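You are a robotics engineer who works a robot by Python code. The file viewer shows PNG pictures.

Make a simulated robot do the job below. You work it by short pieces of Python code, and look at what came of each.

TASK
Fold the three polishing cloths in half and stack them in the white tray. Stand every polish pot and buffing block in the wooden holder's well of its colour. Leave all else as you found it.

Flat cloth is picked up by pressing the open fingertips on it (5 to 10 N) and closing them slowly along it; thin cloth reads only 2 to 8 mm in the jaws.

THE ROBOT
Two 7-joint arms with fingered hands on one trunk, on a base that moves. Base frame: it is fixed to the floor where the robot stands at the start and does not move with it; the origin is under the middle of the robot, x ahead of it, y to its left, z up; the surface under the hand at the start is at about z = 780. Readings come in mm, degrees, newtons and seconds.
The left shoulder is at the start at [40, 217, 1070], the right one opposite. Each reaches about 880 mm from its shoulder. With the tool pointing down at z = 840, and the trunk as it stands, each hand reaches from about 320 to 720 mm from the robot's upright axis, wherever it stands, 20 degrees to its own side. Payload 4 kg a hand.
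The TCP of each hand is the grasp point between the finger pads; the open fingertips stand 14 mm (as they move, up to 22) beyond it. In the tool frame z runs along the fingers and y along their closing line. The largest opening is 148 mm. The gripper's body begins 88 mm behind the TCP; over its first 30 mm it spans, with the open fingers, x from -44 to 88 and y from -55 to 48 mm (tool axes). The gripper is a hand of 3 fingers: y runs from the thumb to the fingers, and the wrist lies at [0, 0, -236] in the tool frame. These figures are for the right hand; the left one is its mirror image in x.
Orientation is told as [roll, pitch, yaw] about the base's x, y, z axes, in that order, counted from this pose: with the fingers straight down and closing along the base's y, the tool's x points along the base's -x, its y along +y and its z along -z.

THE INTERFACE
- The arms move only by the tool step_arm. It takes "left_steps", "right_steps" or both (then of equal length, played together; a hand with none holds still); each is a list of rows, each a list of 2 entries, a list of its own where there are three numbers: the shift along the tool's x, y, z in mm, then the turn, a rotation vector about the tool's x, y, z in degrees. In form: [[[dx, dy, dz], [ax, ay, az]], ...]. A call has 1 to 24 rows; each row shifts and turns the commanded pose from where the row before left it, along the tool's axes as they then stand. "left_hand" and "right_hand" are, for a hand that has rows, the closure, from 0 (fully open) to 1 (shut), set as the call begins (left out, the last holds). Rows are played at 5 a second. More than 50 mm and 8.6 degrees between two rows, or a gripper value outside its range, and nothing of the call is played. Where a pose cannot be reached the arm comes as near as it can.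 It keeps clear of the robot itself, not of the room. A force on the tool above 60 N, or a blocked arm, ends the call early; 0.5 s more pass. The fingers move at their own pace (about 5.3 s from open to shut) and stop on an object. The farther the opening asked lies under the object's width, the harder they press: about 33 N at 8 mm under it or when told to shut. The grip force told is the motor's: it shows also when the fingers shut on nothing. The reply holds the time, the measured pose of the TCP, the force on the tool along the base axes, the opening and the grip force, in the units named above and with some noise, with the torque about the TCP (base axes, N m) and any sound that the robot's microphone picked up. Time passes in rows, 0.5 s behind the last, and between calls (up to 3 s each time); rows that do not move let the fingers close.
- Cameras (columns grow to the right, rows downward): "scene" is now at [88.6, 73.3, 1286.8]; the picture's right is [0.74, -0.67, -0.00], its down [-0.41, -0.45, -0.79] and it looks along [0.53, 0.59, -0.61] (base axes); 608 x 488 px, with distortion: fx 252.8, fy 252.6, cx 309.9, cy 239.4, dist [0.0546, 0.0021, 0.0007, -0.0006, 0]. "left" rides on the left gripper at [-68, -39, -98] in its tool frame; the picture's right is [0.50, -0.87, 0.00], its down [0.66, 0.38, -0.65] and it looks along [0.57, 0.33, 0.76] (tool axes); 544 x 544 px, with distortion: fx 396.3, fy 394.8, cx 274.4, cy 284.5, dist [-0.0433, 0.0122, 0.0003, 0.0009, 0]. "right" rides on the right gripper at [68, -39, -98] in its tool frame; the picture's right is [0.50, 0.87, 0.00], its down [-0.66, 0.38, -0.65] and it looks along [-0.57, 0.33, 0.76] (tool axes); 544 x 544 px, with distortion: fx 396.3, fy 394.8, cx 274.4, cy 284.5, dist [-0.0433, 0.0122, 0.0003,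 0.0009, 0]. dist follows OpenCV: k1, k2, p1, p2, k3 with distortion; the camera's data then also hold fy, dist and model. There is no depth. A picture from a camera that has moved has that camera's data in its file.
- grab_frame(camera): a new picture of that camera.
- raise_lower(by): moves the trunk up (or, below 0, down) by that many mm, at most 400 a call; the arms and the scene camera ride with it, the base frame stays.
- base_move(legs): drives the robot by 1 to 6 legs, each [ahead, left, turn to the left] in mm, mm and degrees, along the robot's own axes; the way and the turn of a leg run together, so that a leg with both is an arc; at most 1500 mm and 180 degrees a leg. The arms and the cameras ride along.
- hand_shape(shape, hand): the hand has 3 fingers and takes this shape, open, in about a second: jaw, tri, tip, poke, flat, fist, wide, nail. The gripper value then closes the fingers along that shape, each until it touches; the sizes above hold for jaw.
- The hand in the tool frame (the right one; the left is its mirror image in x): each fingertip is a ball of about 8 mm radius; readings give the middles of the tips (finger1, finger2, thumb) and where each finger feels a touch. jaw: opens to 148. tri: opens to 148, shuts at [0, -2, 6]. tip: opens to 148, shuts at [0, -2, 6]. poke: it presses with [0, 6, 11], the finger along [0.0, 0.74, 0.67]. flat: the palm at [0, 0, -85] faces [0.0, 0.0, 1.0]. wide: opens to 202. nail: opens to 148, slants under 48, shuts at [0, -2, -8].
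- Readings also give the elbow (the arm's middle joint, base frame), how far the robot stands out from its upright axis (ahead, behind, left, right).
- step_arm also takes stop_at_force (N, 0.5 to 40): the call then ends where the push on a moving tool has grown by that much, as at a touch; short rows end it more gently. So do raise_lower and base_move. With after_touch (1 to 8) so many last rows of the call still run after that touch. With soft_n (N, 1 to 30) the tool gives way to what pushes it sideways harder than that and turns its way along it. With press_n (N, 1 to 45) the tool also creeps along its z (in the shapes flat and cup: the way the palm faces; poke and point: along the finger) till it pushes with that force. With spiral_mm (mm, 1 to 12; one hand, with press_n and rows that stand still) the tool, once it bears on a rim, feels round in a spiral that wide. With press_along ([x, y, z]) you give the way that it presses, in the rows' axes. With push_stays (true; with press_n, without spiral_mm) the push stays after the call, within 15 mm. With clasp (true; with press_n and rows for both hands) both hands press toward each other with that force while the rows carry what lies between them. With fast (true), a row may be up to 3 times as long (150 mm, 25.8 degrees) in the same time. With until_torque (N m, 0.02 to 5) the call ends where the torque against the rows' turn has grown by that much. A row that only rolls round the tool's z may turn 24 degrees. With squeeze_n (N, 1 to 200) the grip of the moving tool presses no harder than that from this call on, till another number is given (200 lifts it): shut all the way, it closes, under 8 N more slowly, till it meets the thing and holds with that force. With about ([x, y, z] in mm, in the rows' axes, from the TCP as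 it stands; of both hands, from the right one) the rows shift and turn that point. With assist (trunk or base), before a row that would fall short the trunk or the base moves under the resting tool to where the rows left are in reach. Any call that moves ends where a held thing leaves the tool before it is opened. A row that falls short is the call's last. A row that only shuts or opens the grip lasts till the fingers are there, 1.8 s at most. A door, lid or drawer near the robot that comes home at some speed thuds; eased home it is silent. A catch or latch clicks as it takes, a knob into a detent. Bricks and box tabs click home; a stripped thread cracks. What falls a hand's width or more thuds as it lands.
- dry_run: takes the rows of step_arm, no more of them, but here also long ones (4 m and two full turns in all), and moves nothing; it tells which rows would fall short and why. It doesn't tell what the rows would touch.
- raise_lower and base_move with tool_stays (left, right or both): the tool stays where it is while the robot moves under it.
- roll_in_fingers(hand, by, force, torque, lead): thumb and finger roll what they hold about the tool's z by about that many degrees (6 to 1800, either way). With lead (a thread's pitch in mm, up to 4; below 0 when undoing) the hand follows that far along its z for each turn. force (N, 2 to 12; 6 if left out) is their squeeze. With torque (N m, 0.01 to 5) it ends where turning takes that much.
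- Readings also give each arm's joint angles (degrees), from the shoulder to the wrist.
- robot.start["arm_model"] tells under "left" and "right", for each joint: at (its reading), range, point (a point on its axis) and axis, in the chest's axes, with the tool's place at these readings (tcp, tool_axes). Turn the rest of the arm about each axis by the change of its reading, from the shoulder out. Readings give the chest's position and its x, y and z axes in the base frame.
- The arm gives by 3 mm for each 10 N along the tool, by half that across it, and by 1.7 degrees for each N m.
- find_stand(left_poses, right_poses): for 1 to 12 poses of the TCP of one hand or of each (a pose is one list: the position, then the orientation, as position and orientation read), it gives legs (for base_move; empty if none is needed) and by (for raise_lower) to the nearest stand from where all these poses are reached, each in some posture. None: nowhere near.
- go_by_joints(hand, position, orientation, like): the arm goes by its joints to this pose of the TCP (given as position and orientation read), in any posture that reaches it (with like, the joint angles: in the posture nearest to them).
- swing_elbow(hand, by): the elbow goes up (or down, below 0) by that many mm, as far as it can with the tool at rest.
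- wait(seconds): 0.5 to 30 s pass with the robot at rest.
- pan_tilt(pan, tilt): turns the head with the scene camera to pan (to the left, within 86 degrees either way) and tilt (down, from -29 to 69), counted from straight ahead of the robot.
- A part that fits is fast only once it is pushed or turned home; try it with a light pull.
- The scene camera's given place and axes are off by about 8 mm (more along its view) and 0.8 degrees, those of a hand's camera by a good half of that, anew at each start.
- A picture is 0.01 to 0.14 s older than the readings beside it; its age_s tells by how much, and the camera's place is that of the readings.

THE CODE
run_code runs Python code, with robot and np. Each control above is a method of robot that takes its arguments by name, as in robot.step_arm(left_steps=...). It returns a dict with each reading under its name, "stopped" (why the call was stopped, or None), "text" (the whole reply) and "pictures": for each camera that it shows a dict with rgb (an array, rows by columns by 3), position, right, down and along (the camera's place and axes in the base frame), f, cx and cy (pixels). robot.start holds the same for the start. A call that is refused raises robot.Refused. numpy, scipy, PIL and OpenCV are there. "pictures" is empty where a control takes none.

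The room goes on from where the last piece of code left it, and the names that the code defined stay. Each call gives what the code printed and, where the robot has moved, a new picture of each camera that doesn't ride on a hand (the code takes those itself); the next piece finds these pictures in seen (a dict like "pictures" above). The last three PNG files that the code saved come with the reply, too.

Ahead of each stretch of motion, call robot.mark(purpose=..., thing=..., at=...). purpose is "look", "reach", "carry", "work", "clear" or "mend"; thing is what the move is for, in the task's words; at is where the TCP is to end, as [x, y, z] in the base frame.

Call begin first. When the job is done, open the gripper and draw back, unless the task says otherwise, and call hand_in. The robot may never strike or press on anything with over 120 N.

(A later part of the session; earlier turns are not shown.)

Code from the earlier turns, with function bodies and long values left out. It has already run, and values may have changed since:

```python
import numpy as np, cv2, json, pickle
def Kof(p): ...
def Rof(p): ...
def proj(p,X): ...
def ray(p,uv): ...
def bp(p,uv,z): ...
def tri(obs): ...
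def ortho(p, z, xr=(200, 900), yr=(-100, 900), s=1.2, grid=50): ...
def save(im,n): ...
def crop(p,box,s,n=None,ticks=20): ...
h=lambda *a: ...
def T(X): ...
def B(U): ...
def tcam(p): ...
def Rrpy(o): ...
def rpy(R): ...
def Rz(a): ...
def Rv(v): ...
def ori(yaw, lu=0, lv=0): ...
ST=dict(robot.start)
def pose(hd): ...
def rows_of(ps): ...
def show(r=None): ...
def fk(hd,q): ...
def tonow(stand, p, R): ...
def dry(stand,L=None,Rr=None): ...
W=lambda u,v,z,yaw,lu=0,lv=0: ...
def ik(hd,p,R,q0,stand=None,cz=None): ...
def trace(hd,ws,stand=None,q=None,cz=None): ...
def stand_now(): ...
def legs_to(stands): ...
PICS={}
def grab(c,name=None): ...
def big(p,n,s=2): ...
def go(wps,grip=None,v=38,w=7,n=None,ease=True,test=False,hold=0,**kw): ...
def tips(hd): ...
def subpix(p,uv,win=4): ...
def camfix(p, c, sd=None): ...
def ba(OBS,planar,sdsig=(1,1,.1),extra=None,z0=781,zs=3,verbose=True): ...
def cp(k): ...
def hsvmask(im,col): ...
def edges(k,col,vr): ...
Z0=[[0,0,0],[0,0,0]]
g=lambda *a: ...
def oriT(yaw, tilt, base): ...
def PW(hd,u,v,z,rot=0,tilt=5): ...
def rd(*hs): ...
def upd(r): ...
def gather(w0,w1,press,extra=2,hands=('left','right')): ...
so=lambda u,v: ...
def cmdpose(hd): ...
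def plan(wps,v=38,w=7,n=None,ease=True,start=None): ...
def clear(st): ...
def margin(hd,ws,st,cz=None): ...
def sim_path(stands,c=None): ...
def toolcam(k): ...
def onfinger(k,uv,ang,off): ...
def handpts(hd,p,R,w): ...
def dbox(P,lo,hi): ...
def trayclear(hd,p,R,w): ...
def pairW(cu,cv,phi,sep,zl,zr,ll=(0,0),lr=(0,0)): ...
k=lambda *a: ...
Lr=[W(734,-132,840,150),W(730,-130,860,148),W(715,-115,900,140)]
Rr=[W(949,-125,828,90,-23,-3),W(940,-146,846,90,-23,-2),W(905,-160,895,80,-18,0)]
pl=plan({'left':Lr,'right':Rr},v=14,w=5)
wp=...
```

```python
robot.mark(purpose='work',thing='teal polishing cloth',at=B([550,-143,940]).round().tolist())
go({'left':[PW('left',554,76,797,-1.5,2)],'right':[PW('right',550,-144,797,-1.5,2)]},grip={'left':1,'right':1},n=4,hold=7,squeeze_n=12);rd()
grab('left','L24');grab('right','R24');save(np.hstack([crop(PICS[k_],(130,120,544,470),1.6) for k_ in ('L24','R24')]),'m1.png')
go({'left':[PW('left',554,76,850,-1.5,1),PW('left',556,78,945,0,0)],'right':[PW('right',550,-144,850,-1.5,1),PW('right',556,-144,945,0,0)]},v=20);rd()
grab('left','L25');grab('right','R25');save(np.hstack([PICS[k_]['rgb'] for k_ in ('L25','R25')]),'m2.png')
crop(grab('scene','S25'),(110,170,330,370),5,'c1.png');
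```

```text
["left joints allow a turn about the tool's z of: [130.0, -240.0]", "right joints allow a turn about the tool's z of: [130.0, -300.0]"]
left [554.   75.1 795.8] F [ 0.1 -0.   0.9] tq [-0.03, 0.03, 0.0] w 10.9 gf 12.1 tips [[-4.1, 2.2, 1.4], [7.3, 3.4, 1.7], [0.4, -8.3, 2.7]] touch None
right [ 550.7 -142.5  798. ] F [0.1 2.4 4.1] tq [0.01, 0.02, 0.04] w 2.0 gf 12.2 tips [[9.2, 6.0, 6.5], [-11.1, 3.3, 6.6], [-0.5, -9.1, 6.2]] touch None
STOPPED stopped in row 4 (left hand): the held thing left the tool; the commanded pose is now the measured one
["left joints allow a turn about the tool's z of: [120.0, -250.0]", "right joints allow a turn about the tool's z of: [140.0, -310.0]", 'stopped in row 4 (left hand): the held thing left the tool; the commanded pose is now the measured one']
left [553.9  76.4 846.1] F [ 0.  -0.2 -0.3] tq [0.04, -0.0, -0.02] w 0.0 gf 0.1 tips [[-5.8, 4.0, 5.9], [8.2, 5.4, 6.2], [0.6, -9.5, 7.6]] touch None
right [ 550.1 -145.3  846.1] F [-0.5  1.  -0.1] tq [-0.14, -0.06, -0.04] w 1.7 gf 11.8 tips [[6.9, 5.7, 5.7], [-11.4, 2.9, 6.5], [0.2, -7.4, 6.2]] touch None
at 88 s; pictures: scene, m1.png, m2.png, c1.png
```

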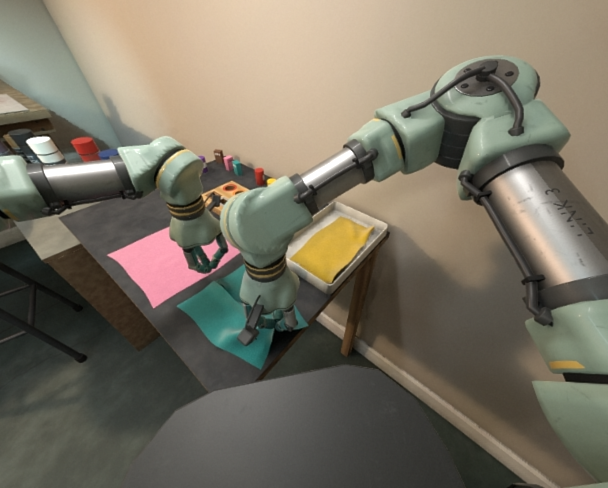

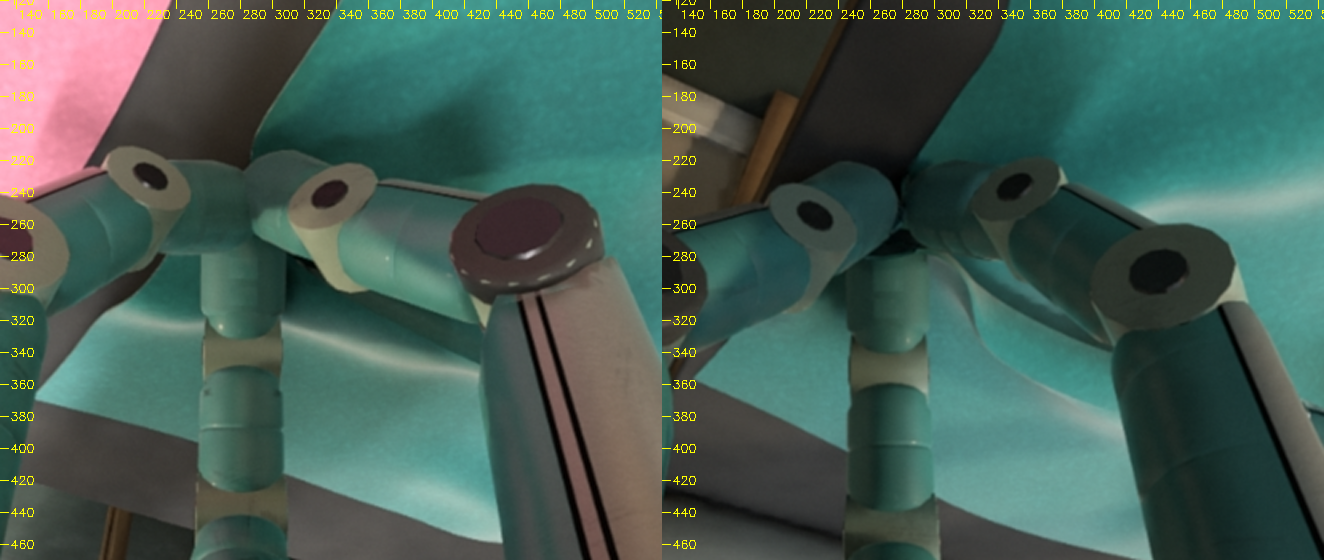

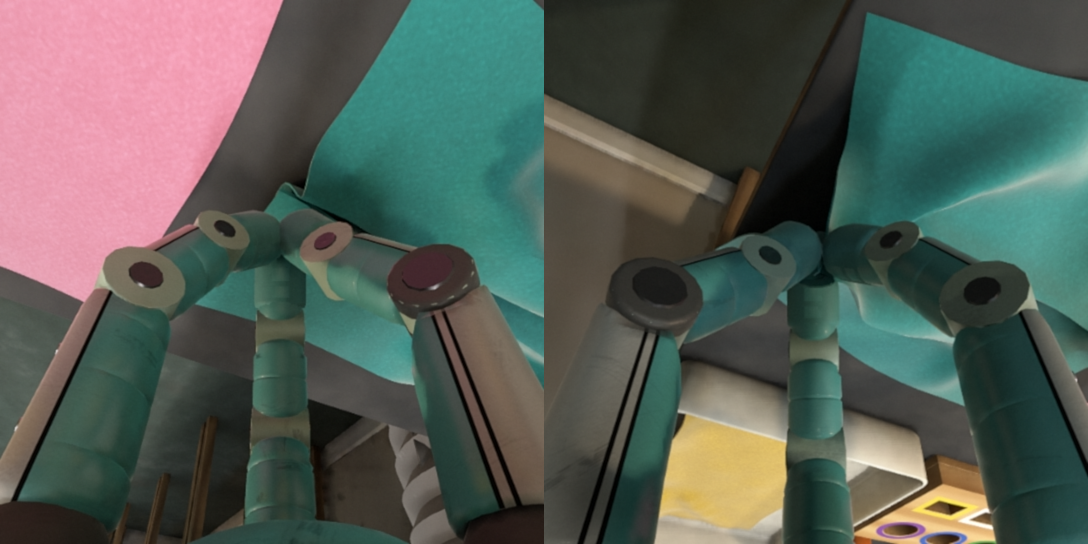

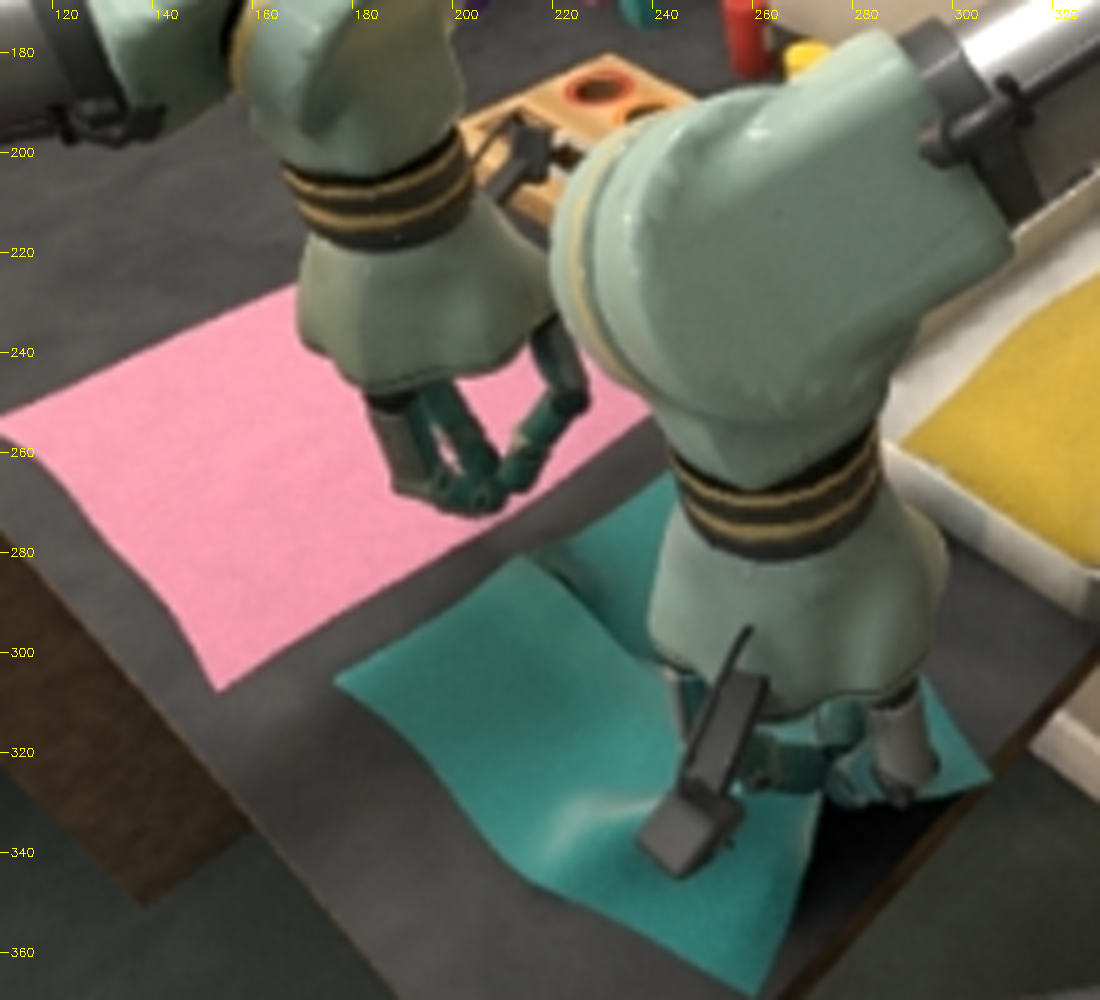

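```python
robot.mark(purpose='mend',thing='teal polishing cloth',at=B([554,84,830]).round().tolist())
go({'left':[PW('left',554,84,830,-1.5,4)]},grip={'left':1-70/148},n=8,hold=4);rd()
crop(grab('left','L26'),(60,0,544,470),2.2,'c1.png');crop(grab('scene','S26'),(160,230,290,360),8,'c2.png',10)
save(np.hstack([ortho(tcam(cp(k_)),781,(410,700),(-100,130),s=2.4) for k_ in ('S25','L26')]),'o1.png')
```

```text
["left joints allow a turn about the tool's z of: [120.0, -250.0]"]
left [554.5  84.4 830.4] F [-0.2 -0.6  1.1] tq [0.06, -0.04, 0.0] w 70.6 gf 0.2 tips [[-36.7, 21.7, 5.6], [36.9, 21.7, 5.8], [0.1, -43.4, 5.8]] touch None
right [ 550.3 -144.9  845.9] F [-0.6  0.4 -0.1] tq [-0.05, -0.08, -0.02] w 1.7 gf 11.8 tips [[6.9, 5.7, 5.7], [-11.4, 2.9, 6.5], [0.2, -7.4, 6.2]] touch None
at 92 s; pictures: scene, c1.png, c2.png, o1.png
```

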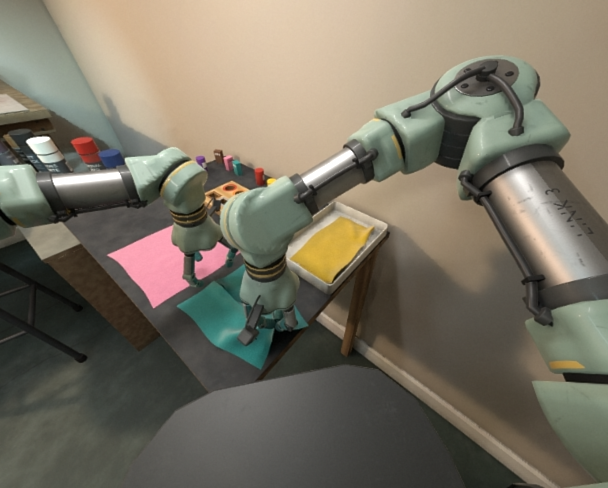

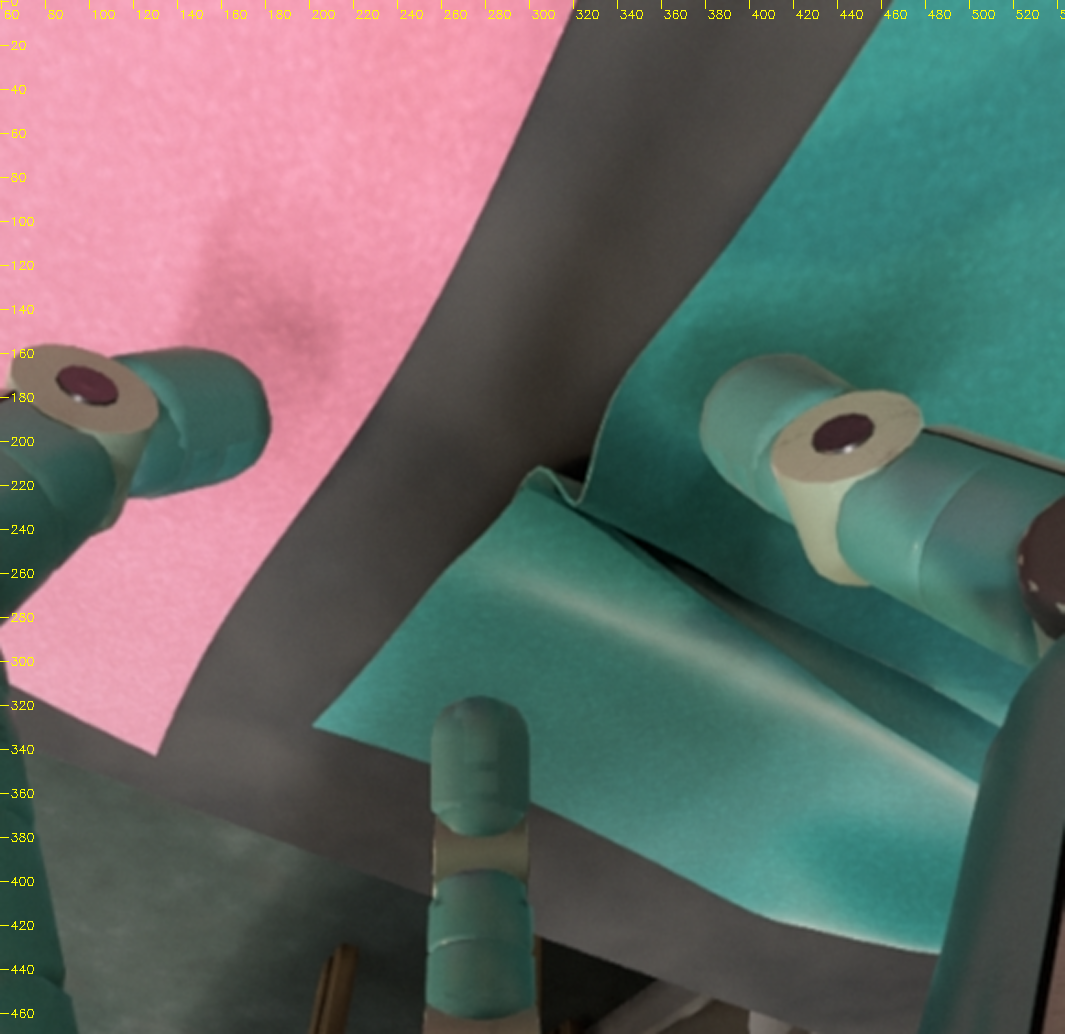

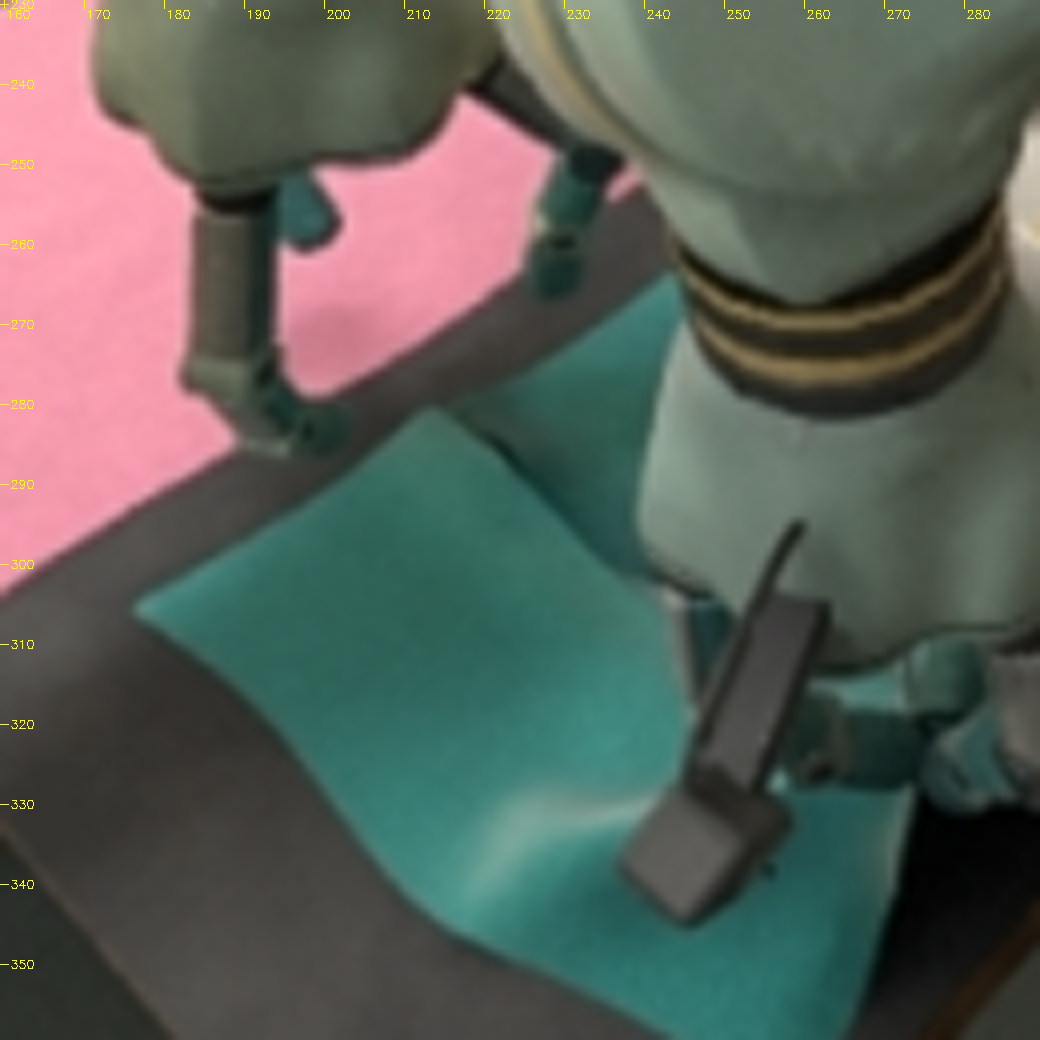

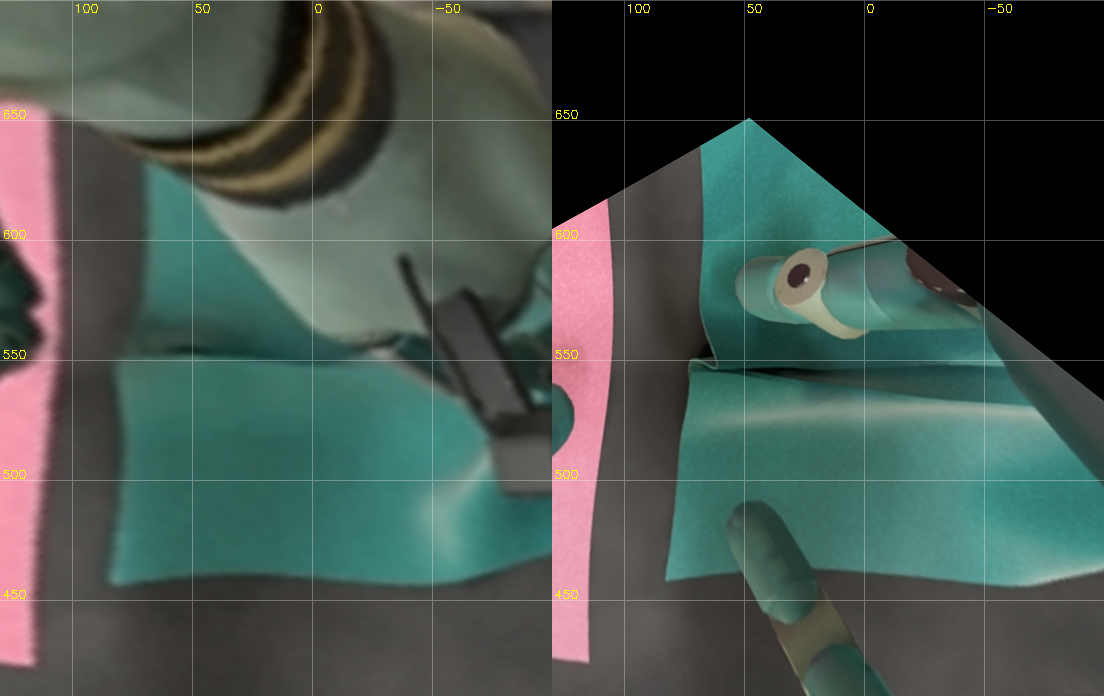

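```python
S25,R25,L25,L26,S26=[cp(k_) for k_ in ('S25','R25','L25','L26','S26')]
pr=tips('right').mean(0);print('pinch',pr)
X,e=tri([(S25,(260.5,368.5)),(R25,(323,13))]);print('nr',T(X),e,np.linalg.norm(T(X)-pr))
X=bp(S25,(308,324.5),781);print('fr',T(X),np.linalg.norm(T(X)-pr))
for n,ob in {'near crest':[(L26,(303,212)),(L25,(286,183)),(S26,(213.5,280.5))],'valley':[(L26,(322,228)),(L25,(302,197))],'far crest':[(L26,(338,178)),(L25,(317,148)),(S26,(222,276.5))]}.items():
    X,e=tri(ob);print(n,T(X),e)
crop(PICS['R25'],(170,130,480,420),3.3,'c1.png');crop(PICS['L25'],(230,0,544,290),3.3,'c2.png');
```

```text
pinch [ 551.7 -144.7  839.8]
nr [ 485.1 -162.3  782.8] [0.6, 0.6] 89.36608854817646
fr [ 608.5 -173.2  781. ] 86.49672284283987
near crest [550.6  74.  785.9] [1.2, 2.3, 3.2]
valley [548.7  62.2 783.8] [0.2, 0.2]
far crest [570.8  69.9 785.5] [0.8, 1.8, 2.4]
at 92 s; pictures: c1.png, c2.png
```

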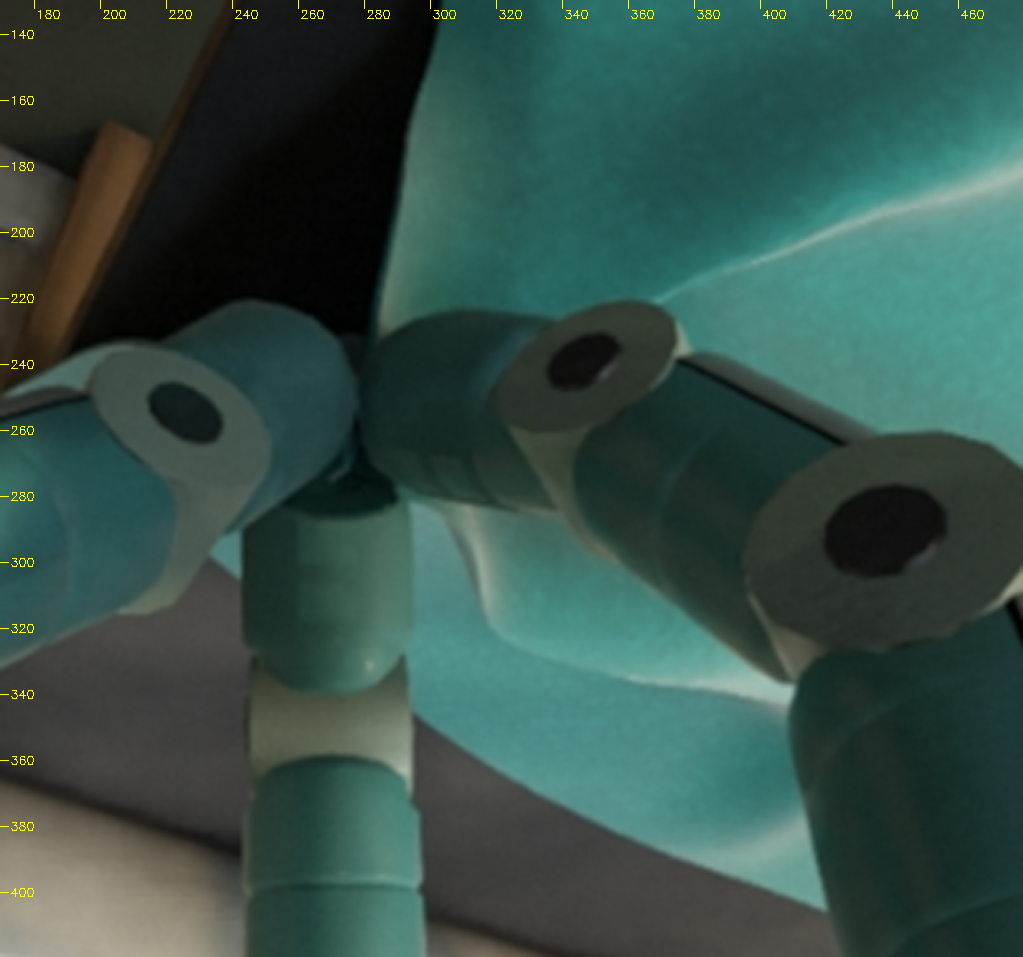

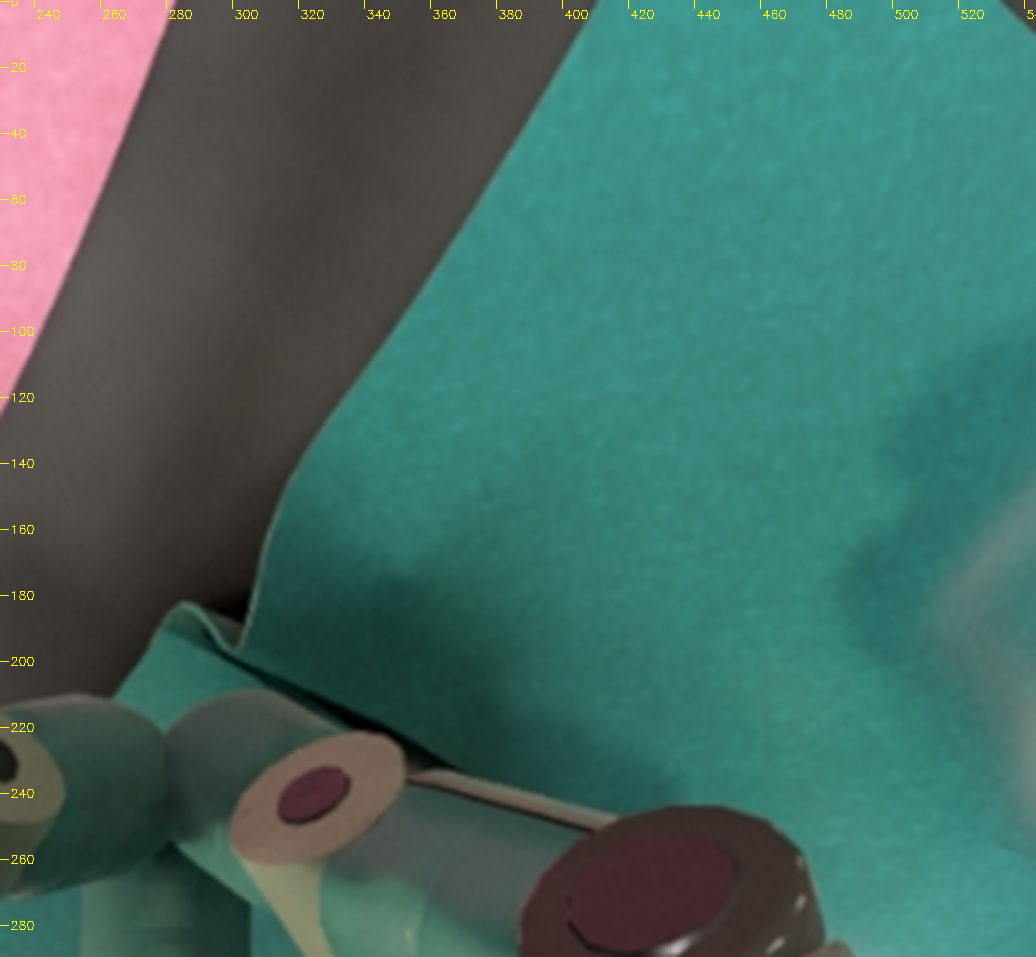

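```python
robot.mark(purpose='mend',thing='teal polishing cloth',at=B([560,57,798]).round().tolist())
go({'left':[PW('left',560,66,815,-1.5,2),PW('left',560,64,798.3,-1.5,1.5)]},grip={'left':1-36/148},n=7);rd('left');print(tips('left'))
crop(grab('left','L27'),(130,120,544,470),2.6,'c1.png');
```

```text
["left joints allow a turn about the tool's z of: [130.0, -240.0]"]
left [559.8  63.6 797.8] F [-0.3  0.2  1. ] tq [-0.03, -0.04, 0.0] w 36.7 gf 0.1 tips [[-23.4, 13.1, 5.6], [21.4, 12.9, 5.5], [0.0, -25.9, 5.6]] touch None
[[560.9  90.6 792.9]
 [537.6  52.3 792. ]
 [581.9  50.2 791.9]]
at 94 s; pictures: scene, c1.png
```

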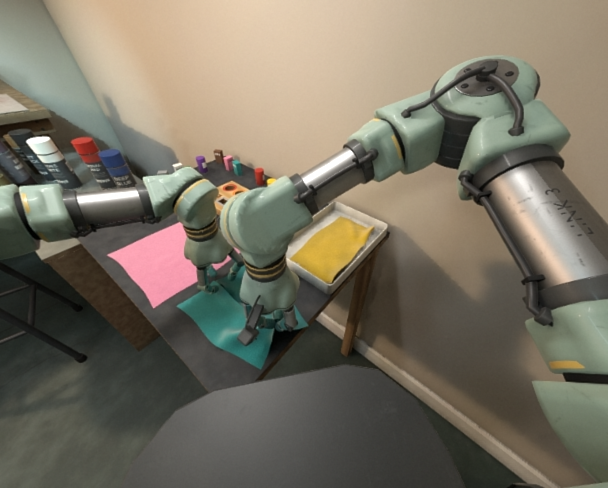

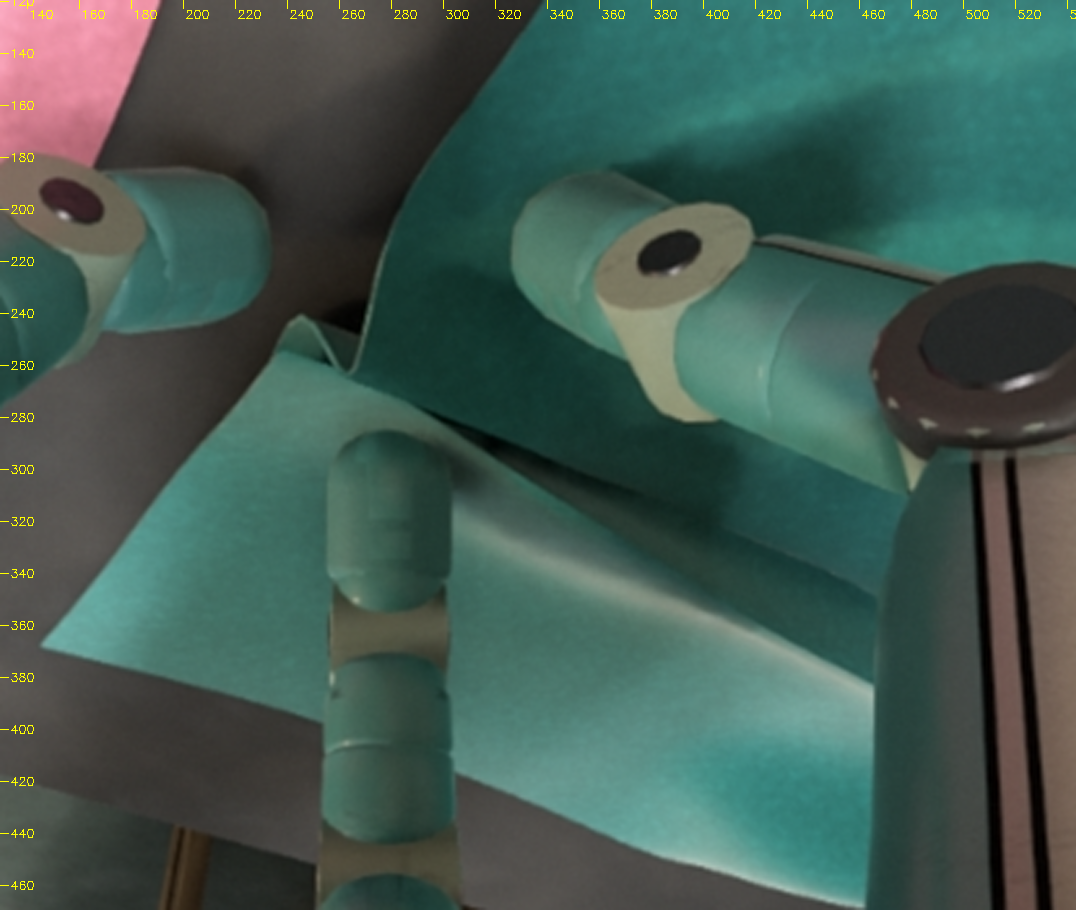

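```python
L27=cp('L27')
for n,ob in {'A':[(L26,(303,212)),(L27,(246,241))],'B':[(L26,(322,228)),(L27,(263,263))],'C':[(L26,(294,224)),(L27,(235,255))]}.items():
    X,e=tri(ob);print(n,T(X),e)
```

```text
A [547.9  71.3 777.8] [0.5, 0.5]
B [553.9  66.1 795.2] [0.1, 0.1]
C [542.6  72.7 781.5] [0.3, 0.3]
at 94 s; pictures: none, as the robot has not moved
```

```python
robot.mark(purpose='mend',thing='teal polishing cloth',at=B([555,56,845]).round().tolist())
go({'left':[PW('left',555,54,797,-1.5,.5)]},grip={'left':1},n=3,hold=8,squeeze_n=12);rd('left')
crop(grab('left','L28'),(130,120,544,470),2,'c1.png')
go({'left':[PW('left',555,58,846,-1.5,.5)]},v=12);rd()
crop(grab('left','L29'),(130,60,544,470),2,'c2.png');crop(grab('scene','S29'),(140,220,340,400),5,'c3.png');
```

```text
["left joints allow a turn about the tool's z of: [130.0, -240.0]"]
left [556.3  54.5 799.5] F [1.8 0.9 5. ] tq [0.03, -0.06, -0.01] w 0.0 gf 12.2 tips [[-8.2, 3.7, 6.5], [10.2, 5.8, 7.1], [-0.1, -1.5, 5.9]] touch None
["left joints allow a turn about the tool's z of: [120.0, -250.0]"]
left [553.8  58.1 845.4] F [ 0.  -0.6 -0.1] tq [0.11, -0.02, 0.0] w 0.0 gf 11.8 tips [[-7.6, 5.1, 7.5], [9.9, 4.6, 6.6], [-0.1, -1.5, 5.9]] touch None
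right [ 550.2 -145.   845.9] F [-0.3  0.4 -0.2] tq [-0.04, -0.04, -0.02] w 1.7 gf 11.3 tips [[6.9, 5.7, 5.7], [-11.4, 2.9, 6.5], [0.2, -7.4, 6.2]] touch None
at 99 s; pictures: scene, c1.png, c2.png, c3.png
```

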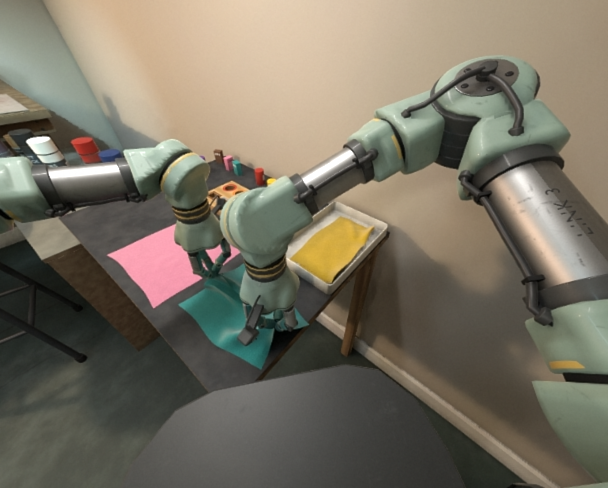

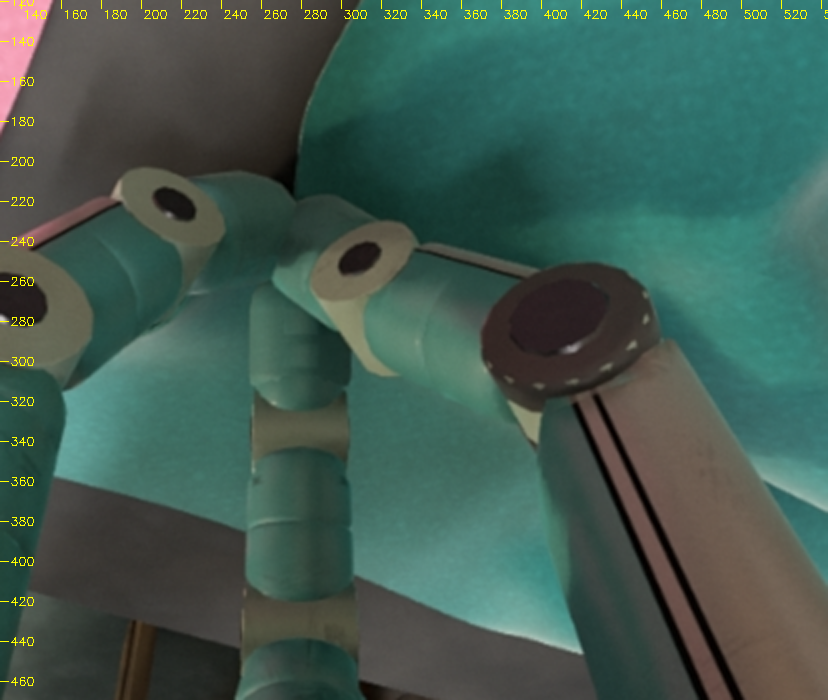

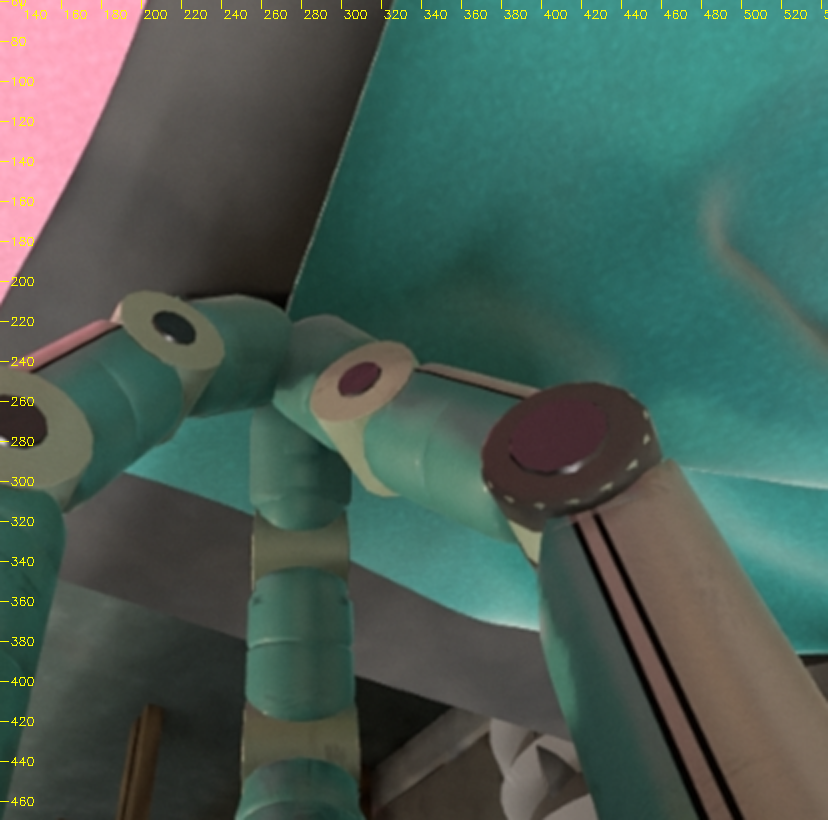

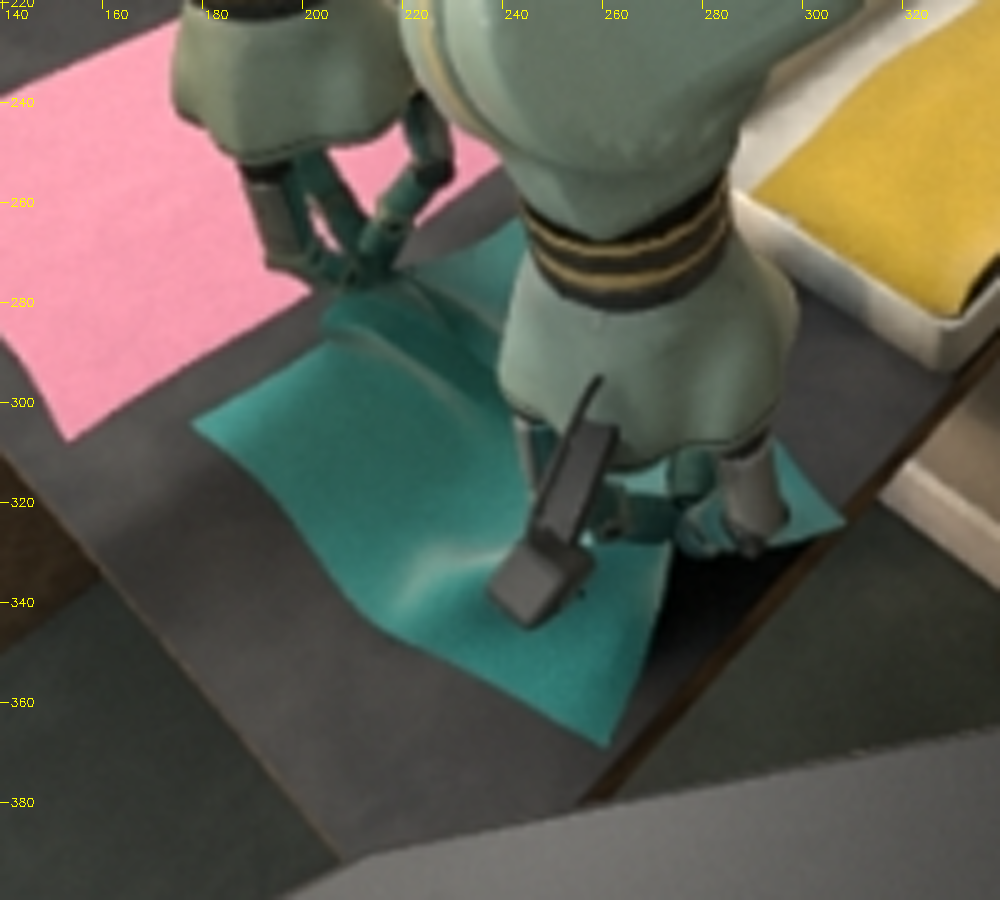

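```python
robot.mark(purpose='work',thing='teal polishing cloth',at=B([590,-150,950]).round().tolist())
go({'left':[PW('left',558,62,905,0,0),PW('left',575,67,980,5,0)],'right':[PW('right',556,-147,885,0,0),PW('right',594,-150,950,5,0)]},v=20);rd()
big(grab('left','L30'),'left.png',1.5);big(grab('right','R30'),'right.png',1.5);crop(grab('scene','S30'),(140,170,360,370),5,'c1.png');
```

```text
["left joints allow a turn about the tool's z of: [110.0, -250.0]", "right joints allow a turn about the tool's z of: [140.0, -290.0]"]
left [575.5  66.8 980. ] F [-0.5 -0.4 -0.6] tq [0.03, -0.11, -0.01] w 0.0 gf 12.1 tips [[-7.6, 5.1, 7.5], [9.9, 4.6, 6.6], [-0.1, -1.5, 5.9]] touch None
right [ 594.3 -150.4  950.6] F [ 0.4 -0.1  0.1] tq [0.03, 0.07, -0.01] w 1.7 gf 12.5 tips [[6.9, 5.7, 5.7], [-11.4, 2.9, 6.5], [0.2, -7.4, 6.2]] touch None
at 103 s; pictures: scene, left.png, right.png, c1.png
```

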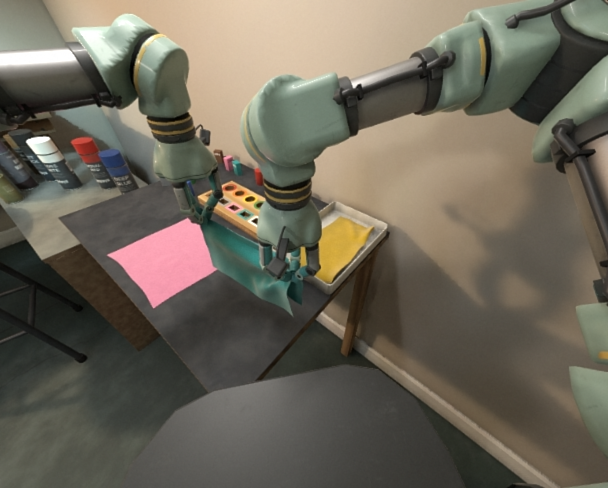

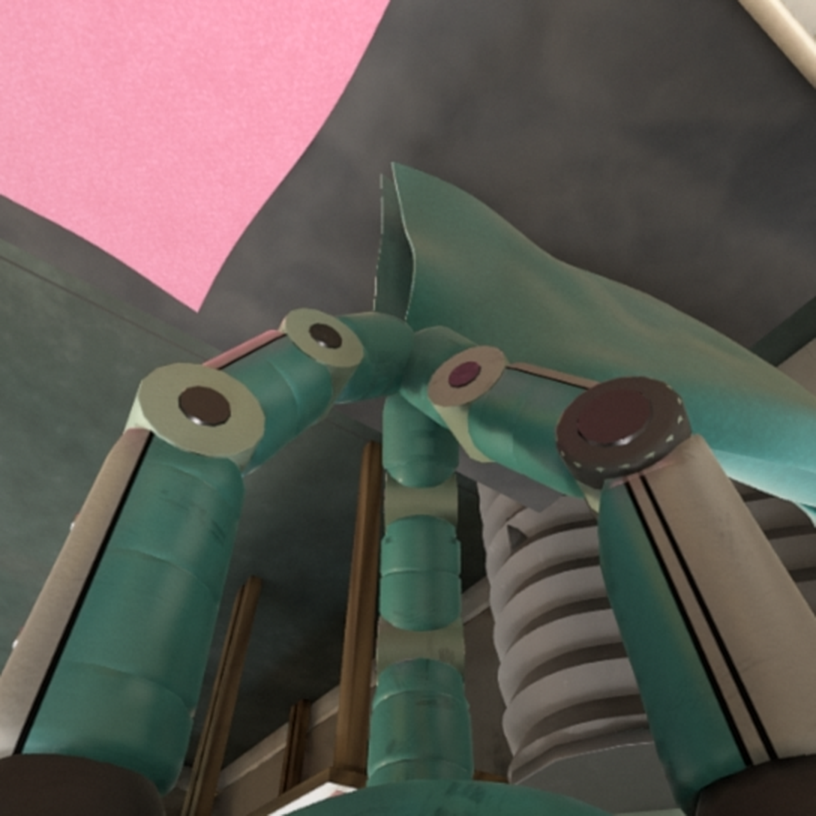

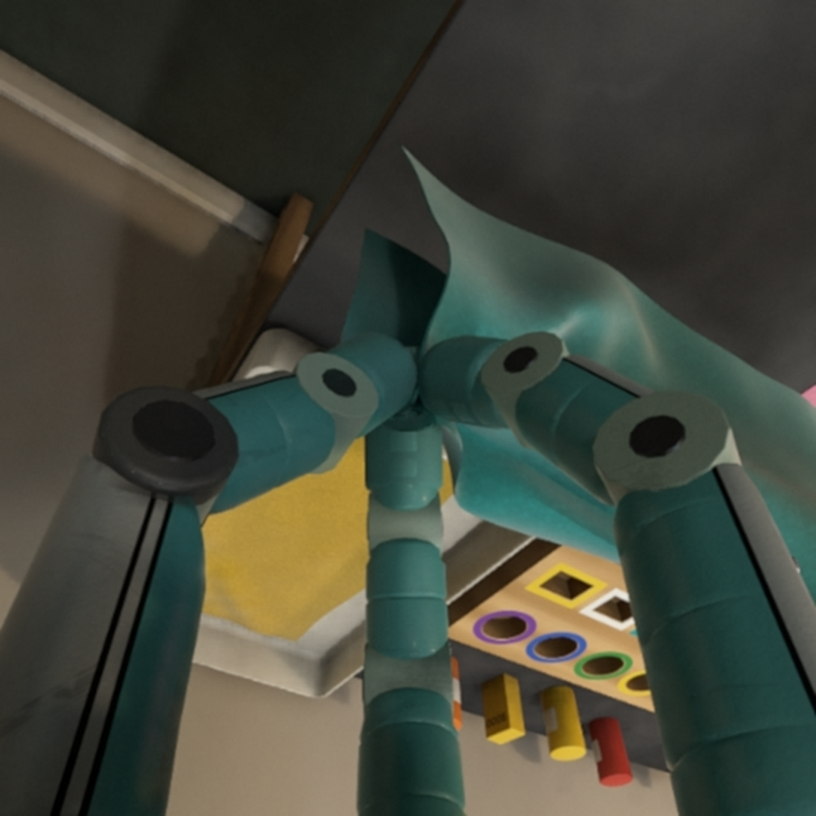

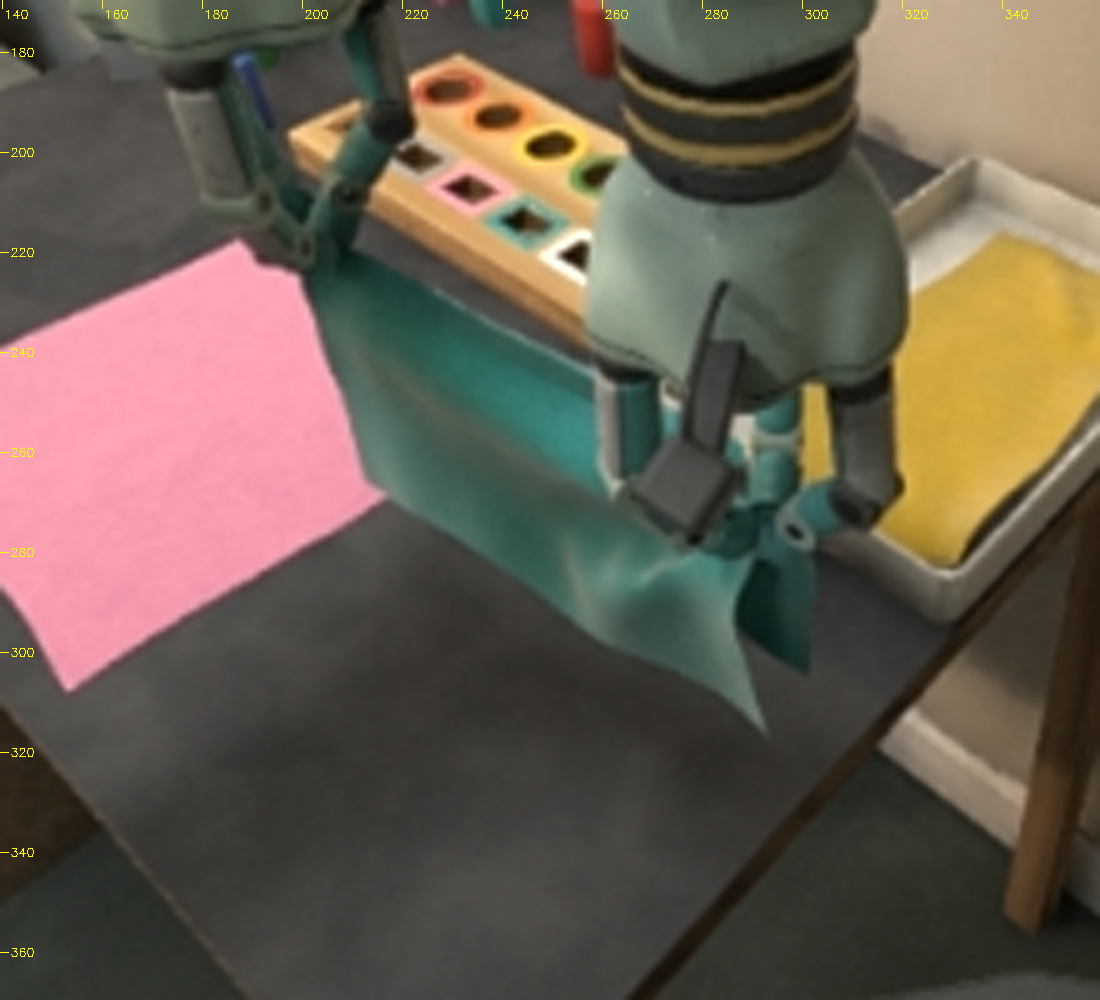

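```python
S30,L30,R30=cp('S30'),cp('L30'),cp('R30')
print(tips('left').mean(0),tips('right').mean(0))
for n,ob in {'ln':[(S30,(213,265.5)),(L30,g(381,173))],'lf':[(S30,(213,265.5)),(L30,g(391,161))],'rn':[(S30,(293,317)),(R30,g(402,146))],'rf':[(S30,(301.5,304.5)),(R30,g(365,228))]}.items():
    X,e=tri(ob);print(n,T(X),e)
```

```text
[572.8  67.3 973.3] [ 595.6 -149.9  944.5]
ln [562.1  77.5 828.1] [1.9, 1.9]
lf [565.3  77.9 825.8] [4.8, 4.8]
rn [ 571.4 -168.6  854.9] [1.0, 1.0]
rf [ 598.  -165.5  861.3] [0.3, 0.3]
at 103 s; pictures: none, as the robot has not moved
```

```python
A=[pairW(670,-20,38,219,982,954,(0,0),(-4,-3)),pairW(775,5,68,219,982,954,(-2,0),(-14,-8)),pairW(843,10,90,218,975,947,(-3,0),(-23,-12))]
go({'left':[a for a,b in A],'right':[b for a,b in A]},v=28,w=6,test=True)
robot.mark(purpose='carry',thing='teal polishing cloth',at=B([951,-85,822]).round().tolist())
go({'left':[a for a,b in A],'right':[b for a,b in A]},v=30,w=6.5);rd()
big(grab('left','L31'),'left.png',1.5);big(grab('right','R31'),'right.png',1.5);crop(grab('scene','S31'),(230,120,450,320),5,'c1.png');
```

```text
17 rows: ok
["left joints allow a turn about the tool's z of: [190.0, -170.0]", "right joints allow a turn about the tool's z of: [240.0, -100.0]"]
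left [733.8   9.8 973.9] F [0.  0.  0.1] tq [-0.0, -0.01, 0.0] w 0.0 gf 3.4 tips [[-7.9, 5.6, 6.3], [9.0, 3.8, 6.2], [-0.1, -5.1, 5.6]] touch None
right [951.5  10.5 947.3] F [ 1.5  0.2 -0.6] tq [0.01, 0.16, 0.01] w 1.7 gf 12.2 tips [[6.9, 5.7, 5.7], [-10.1, 3.2, 6.5], [0.2, -7.4, 6.2]] touch None
at 108 s; pictures: scene, left.png, right.png, c1.png
```

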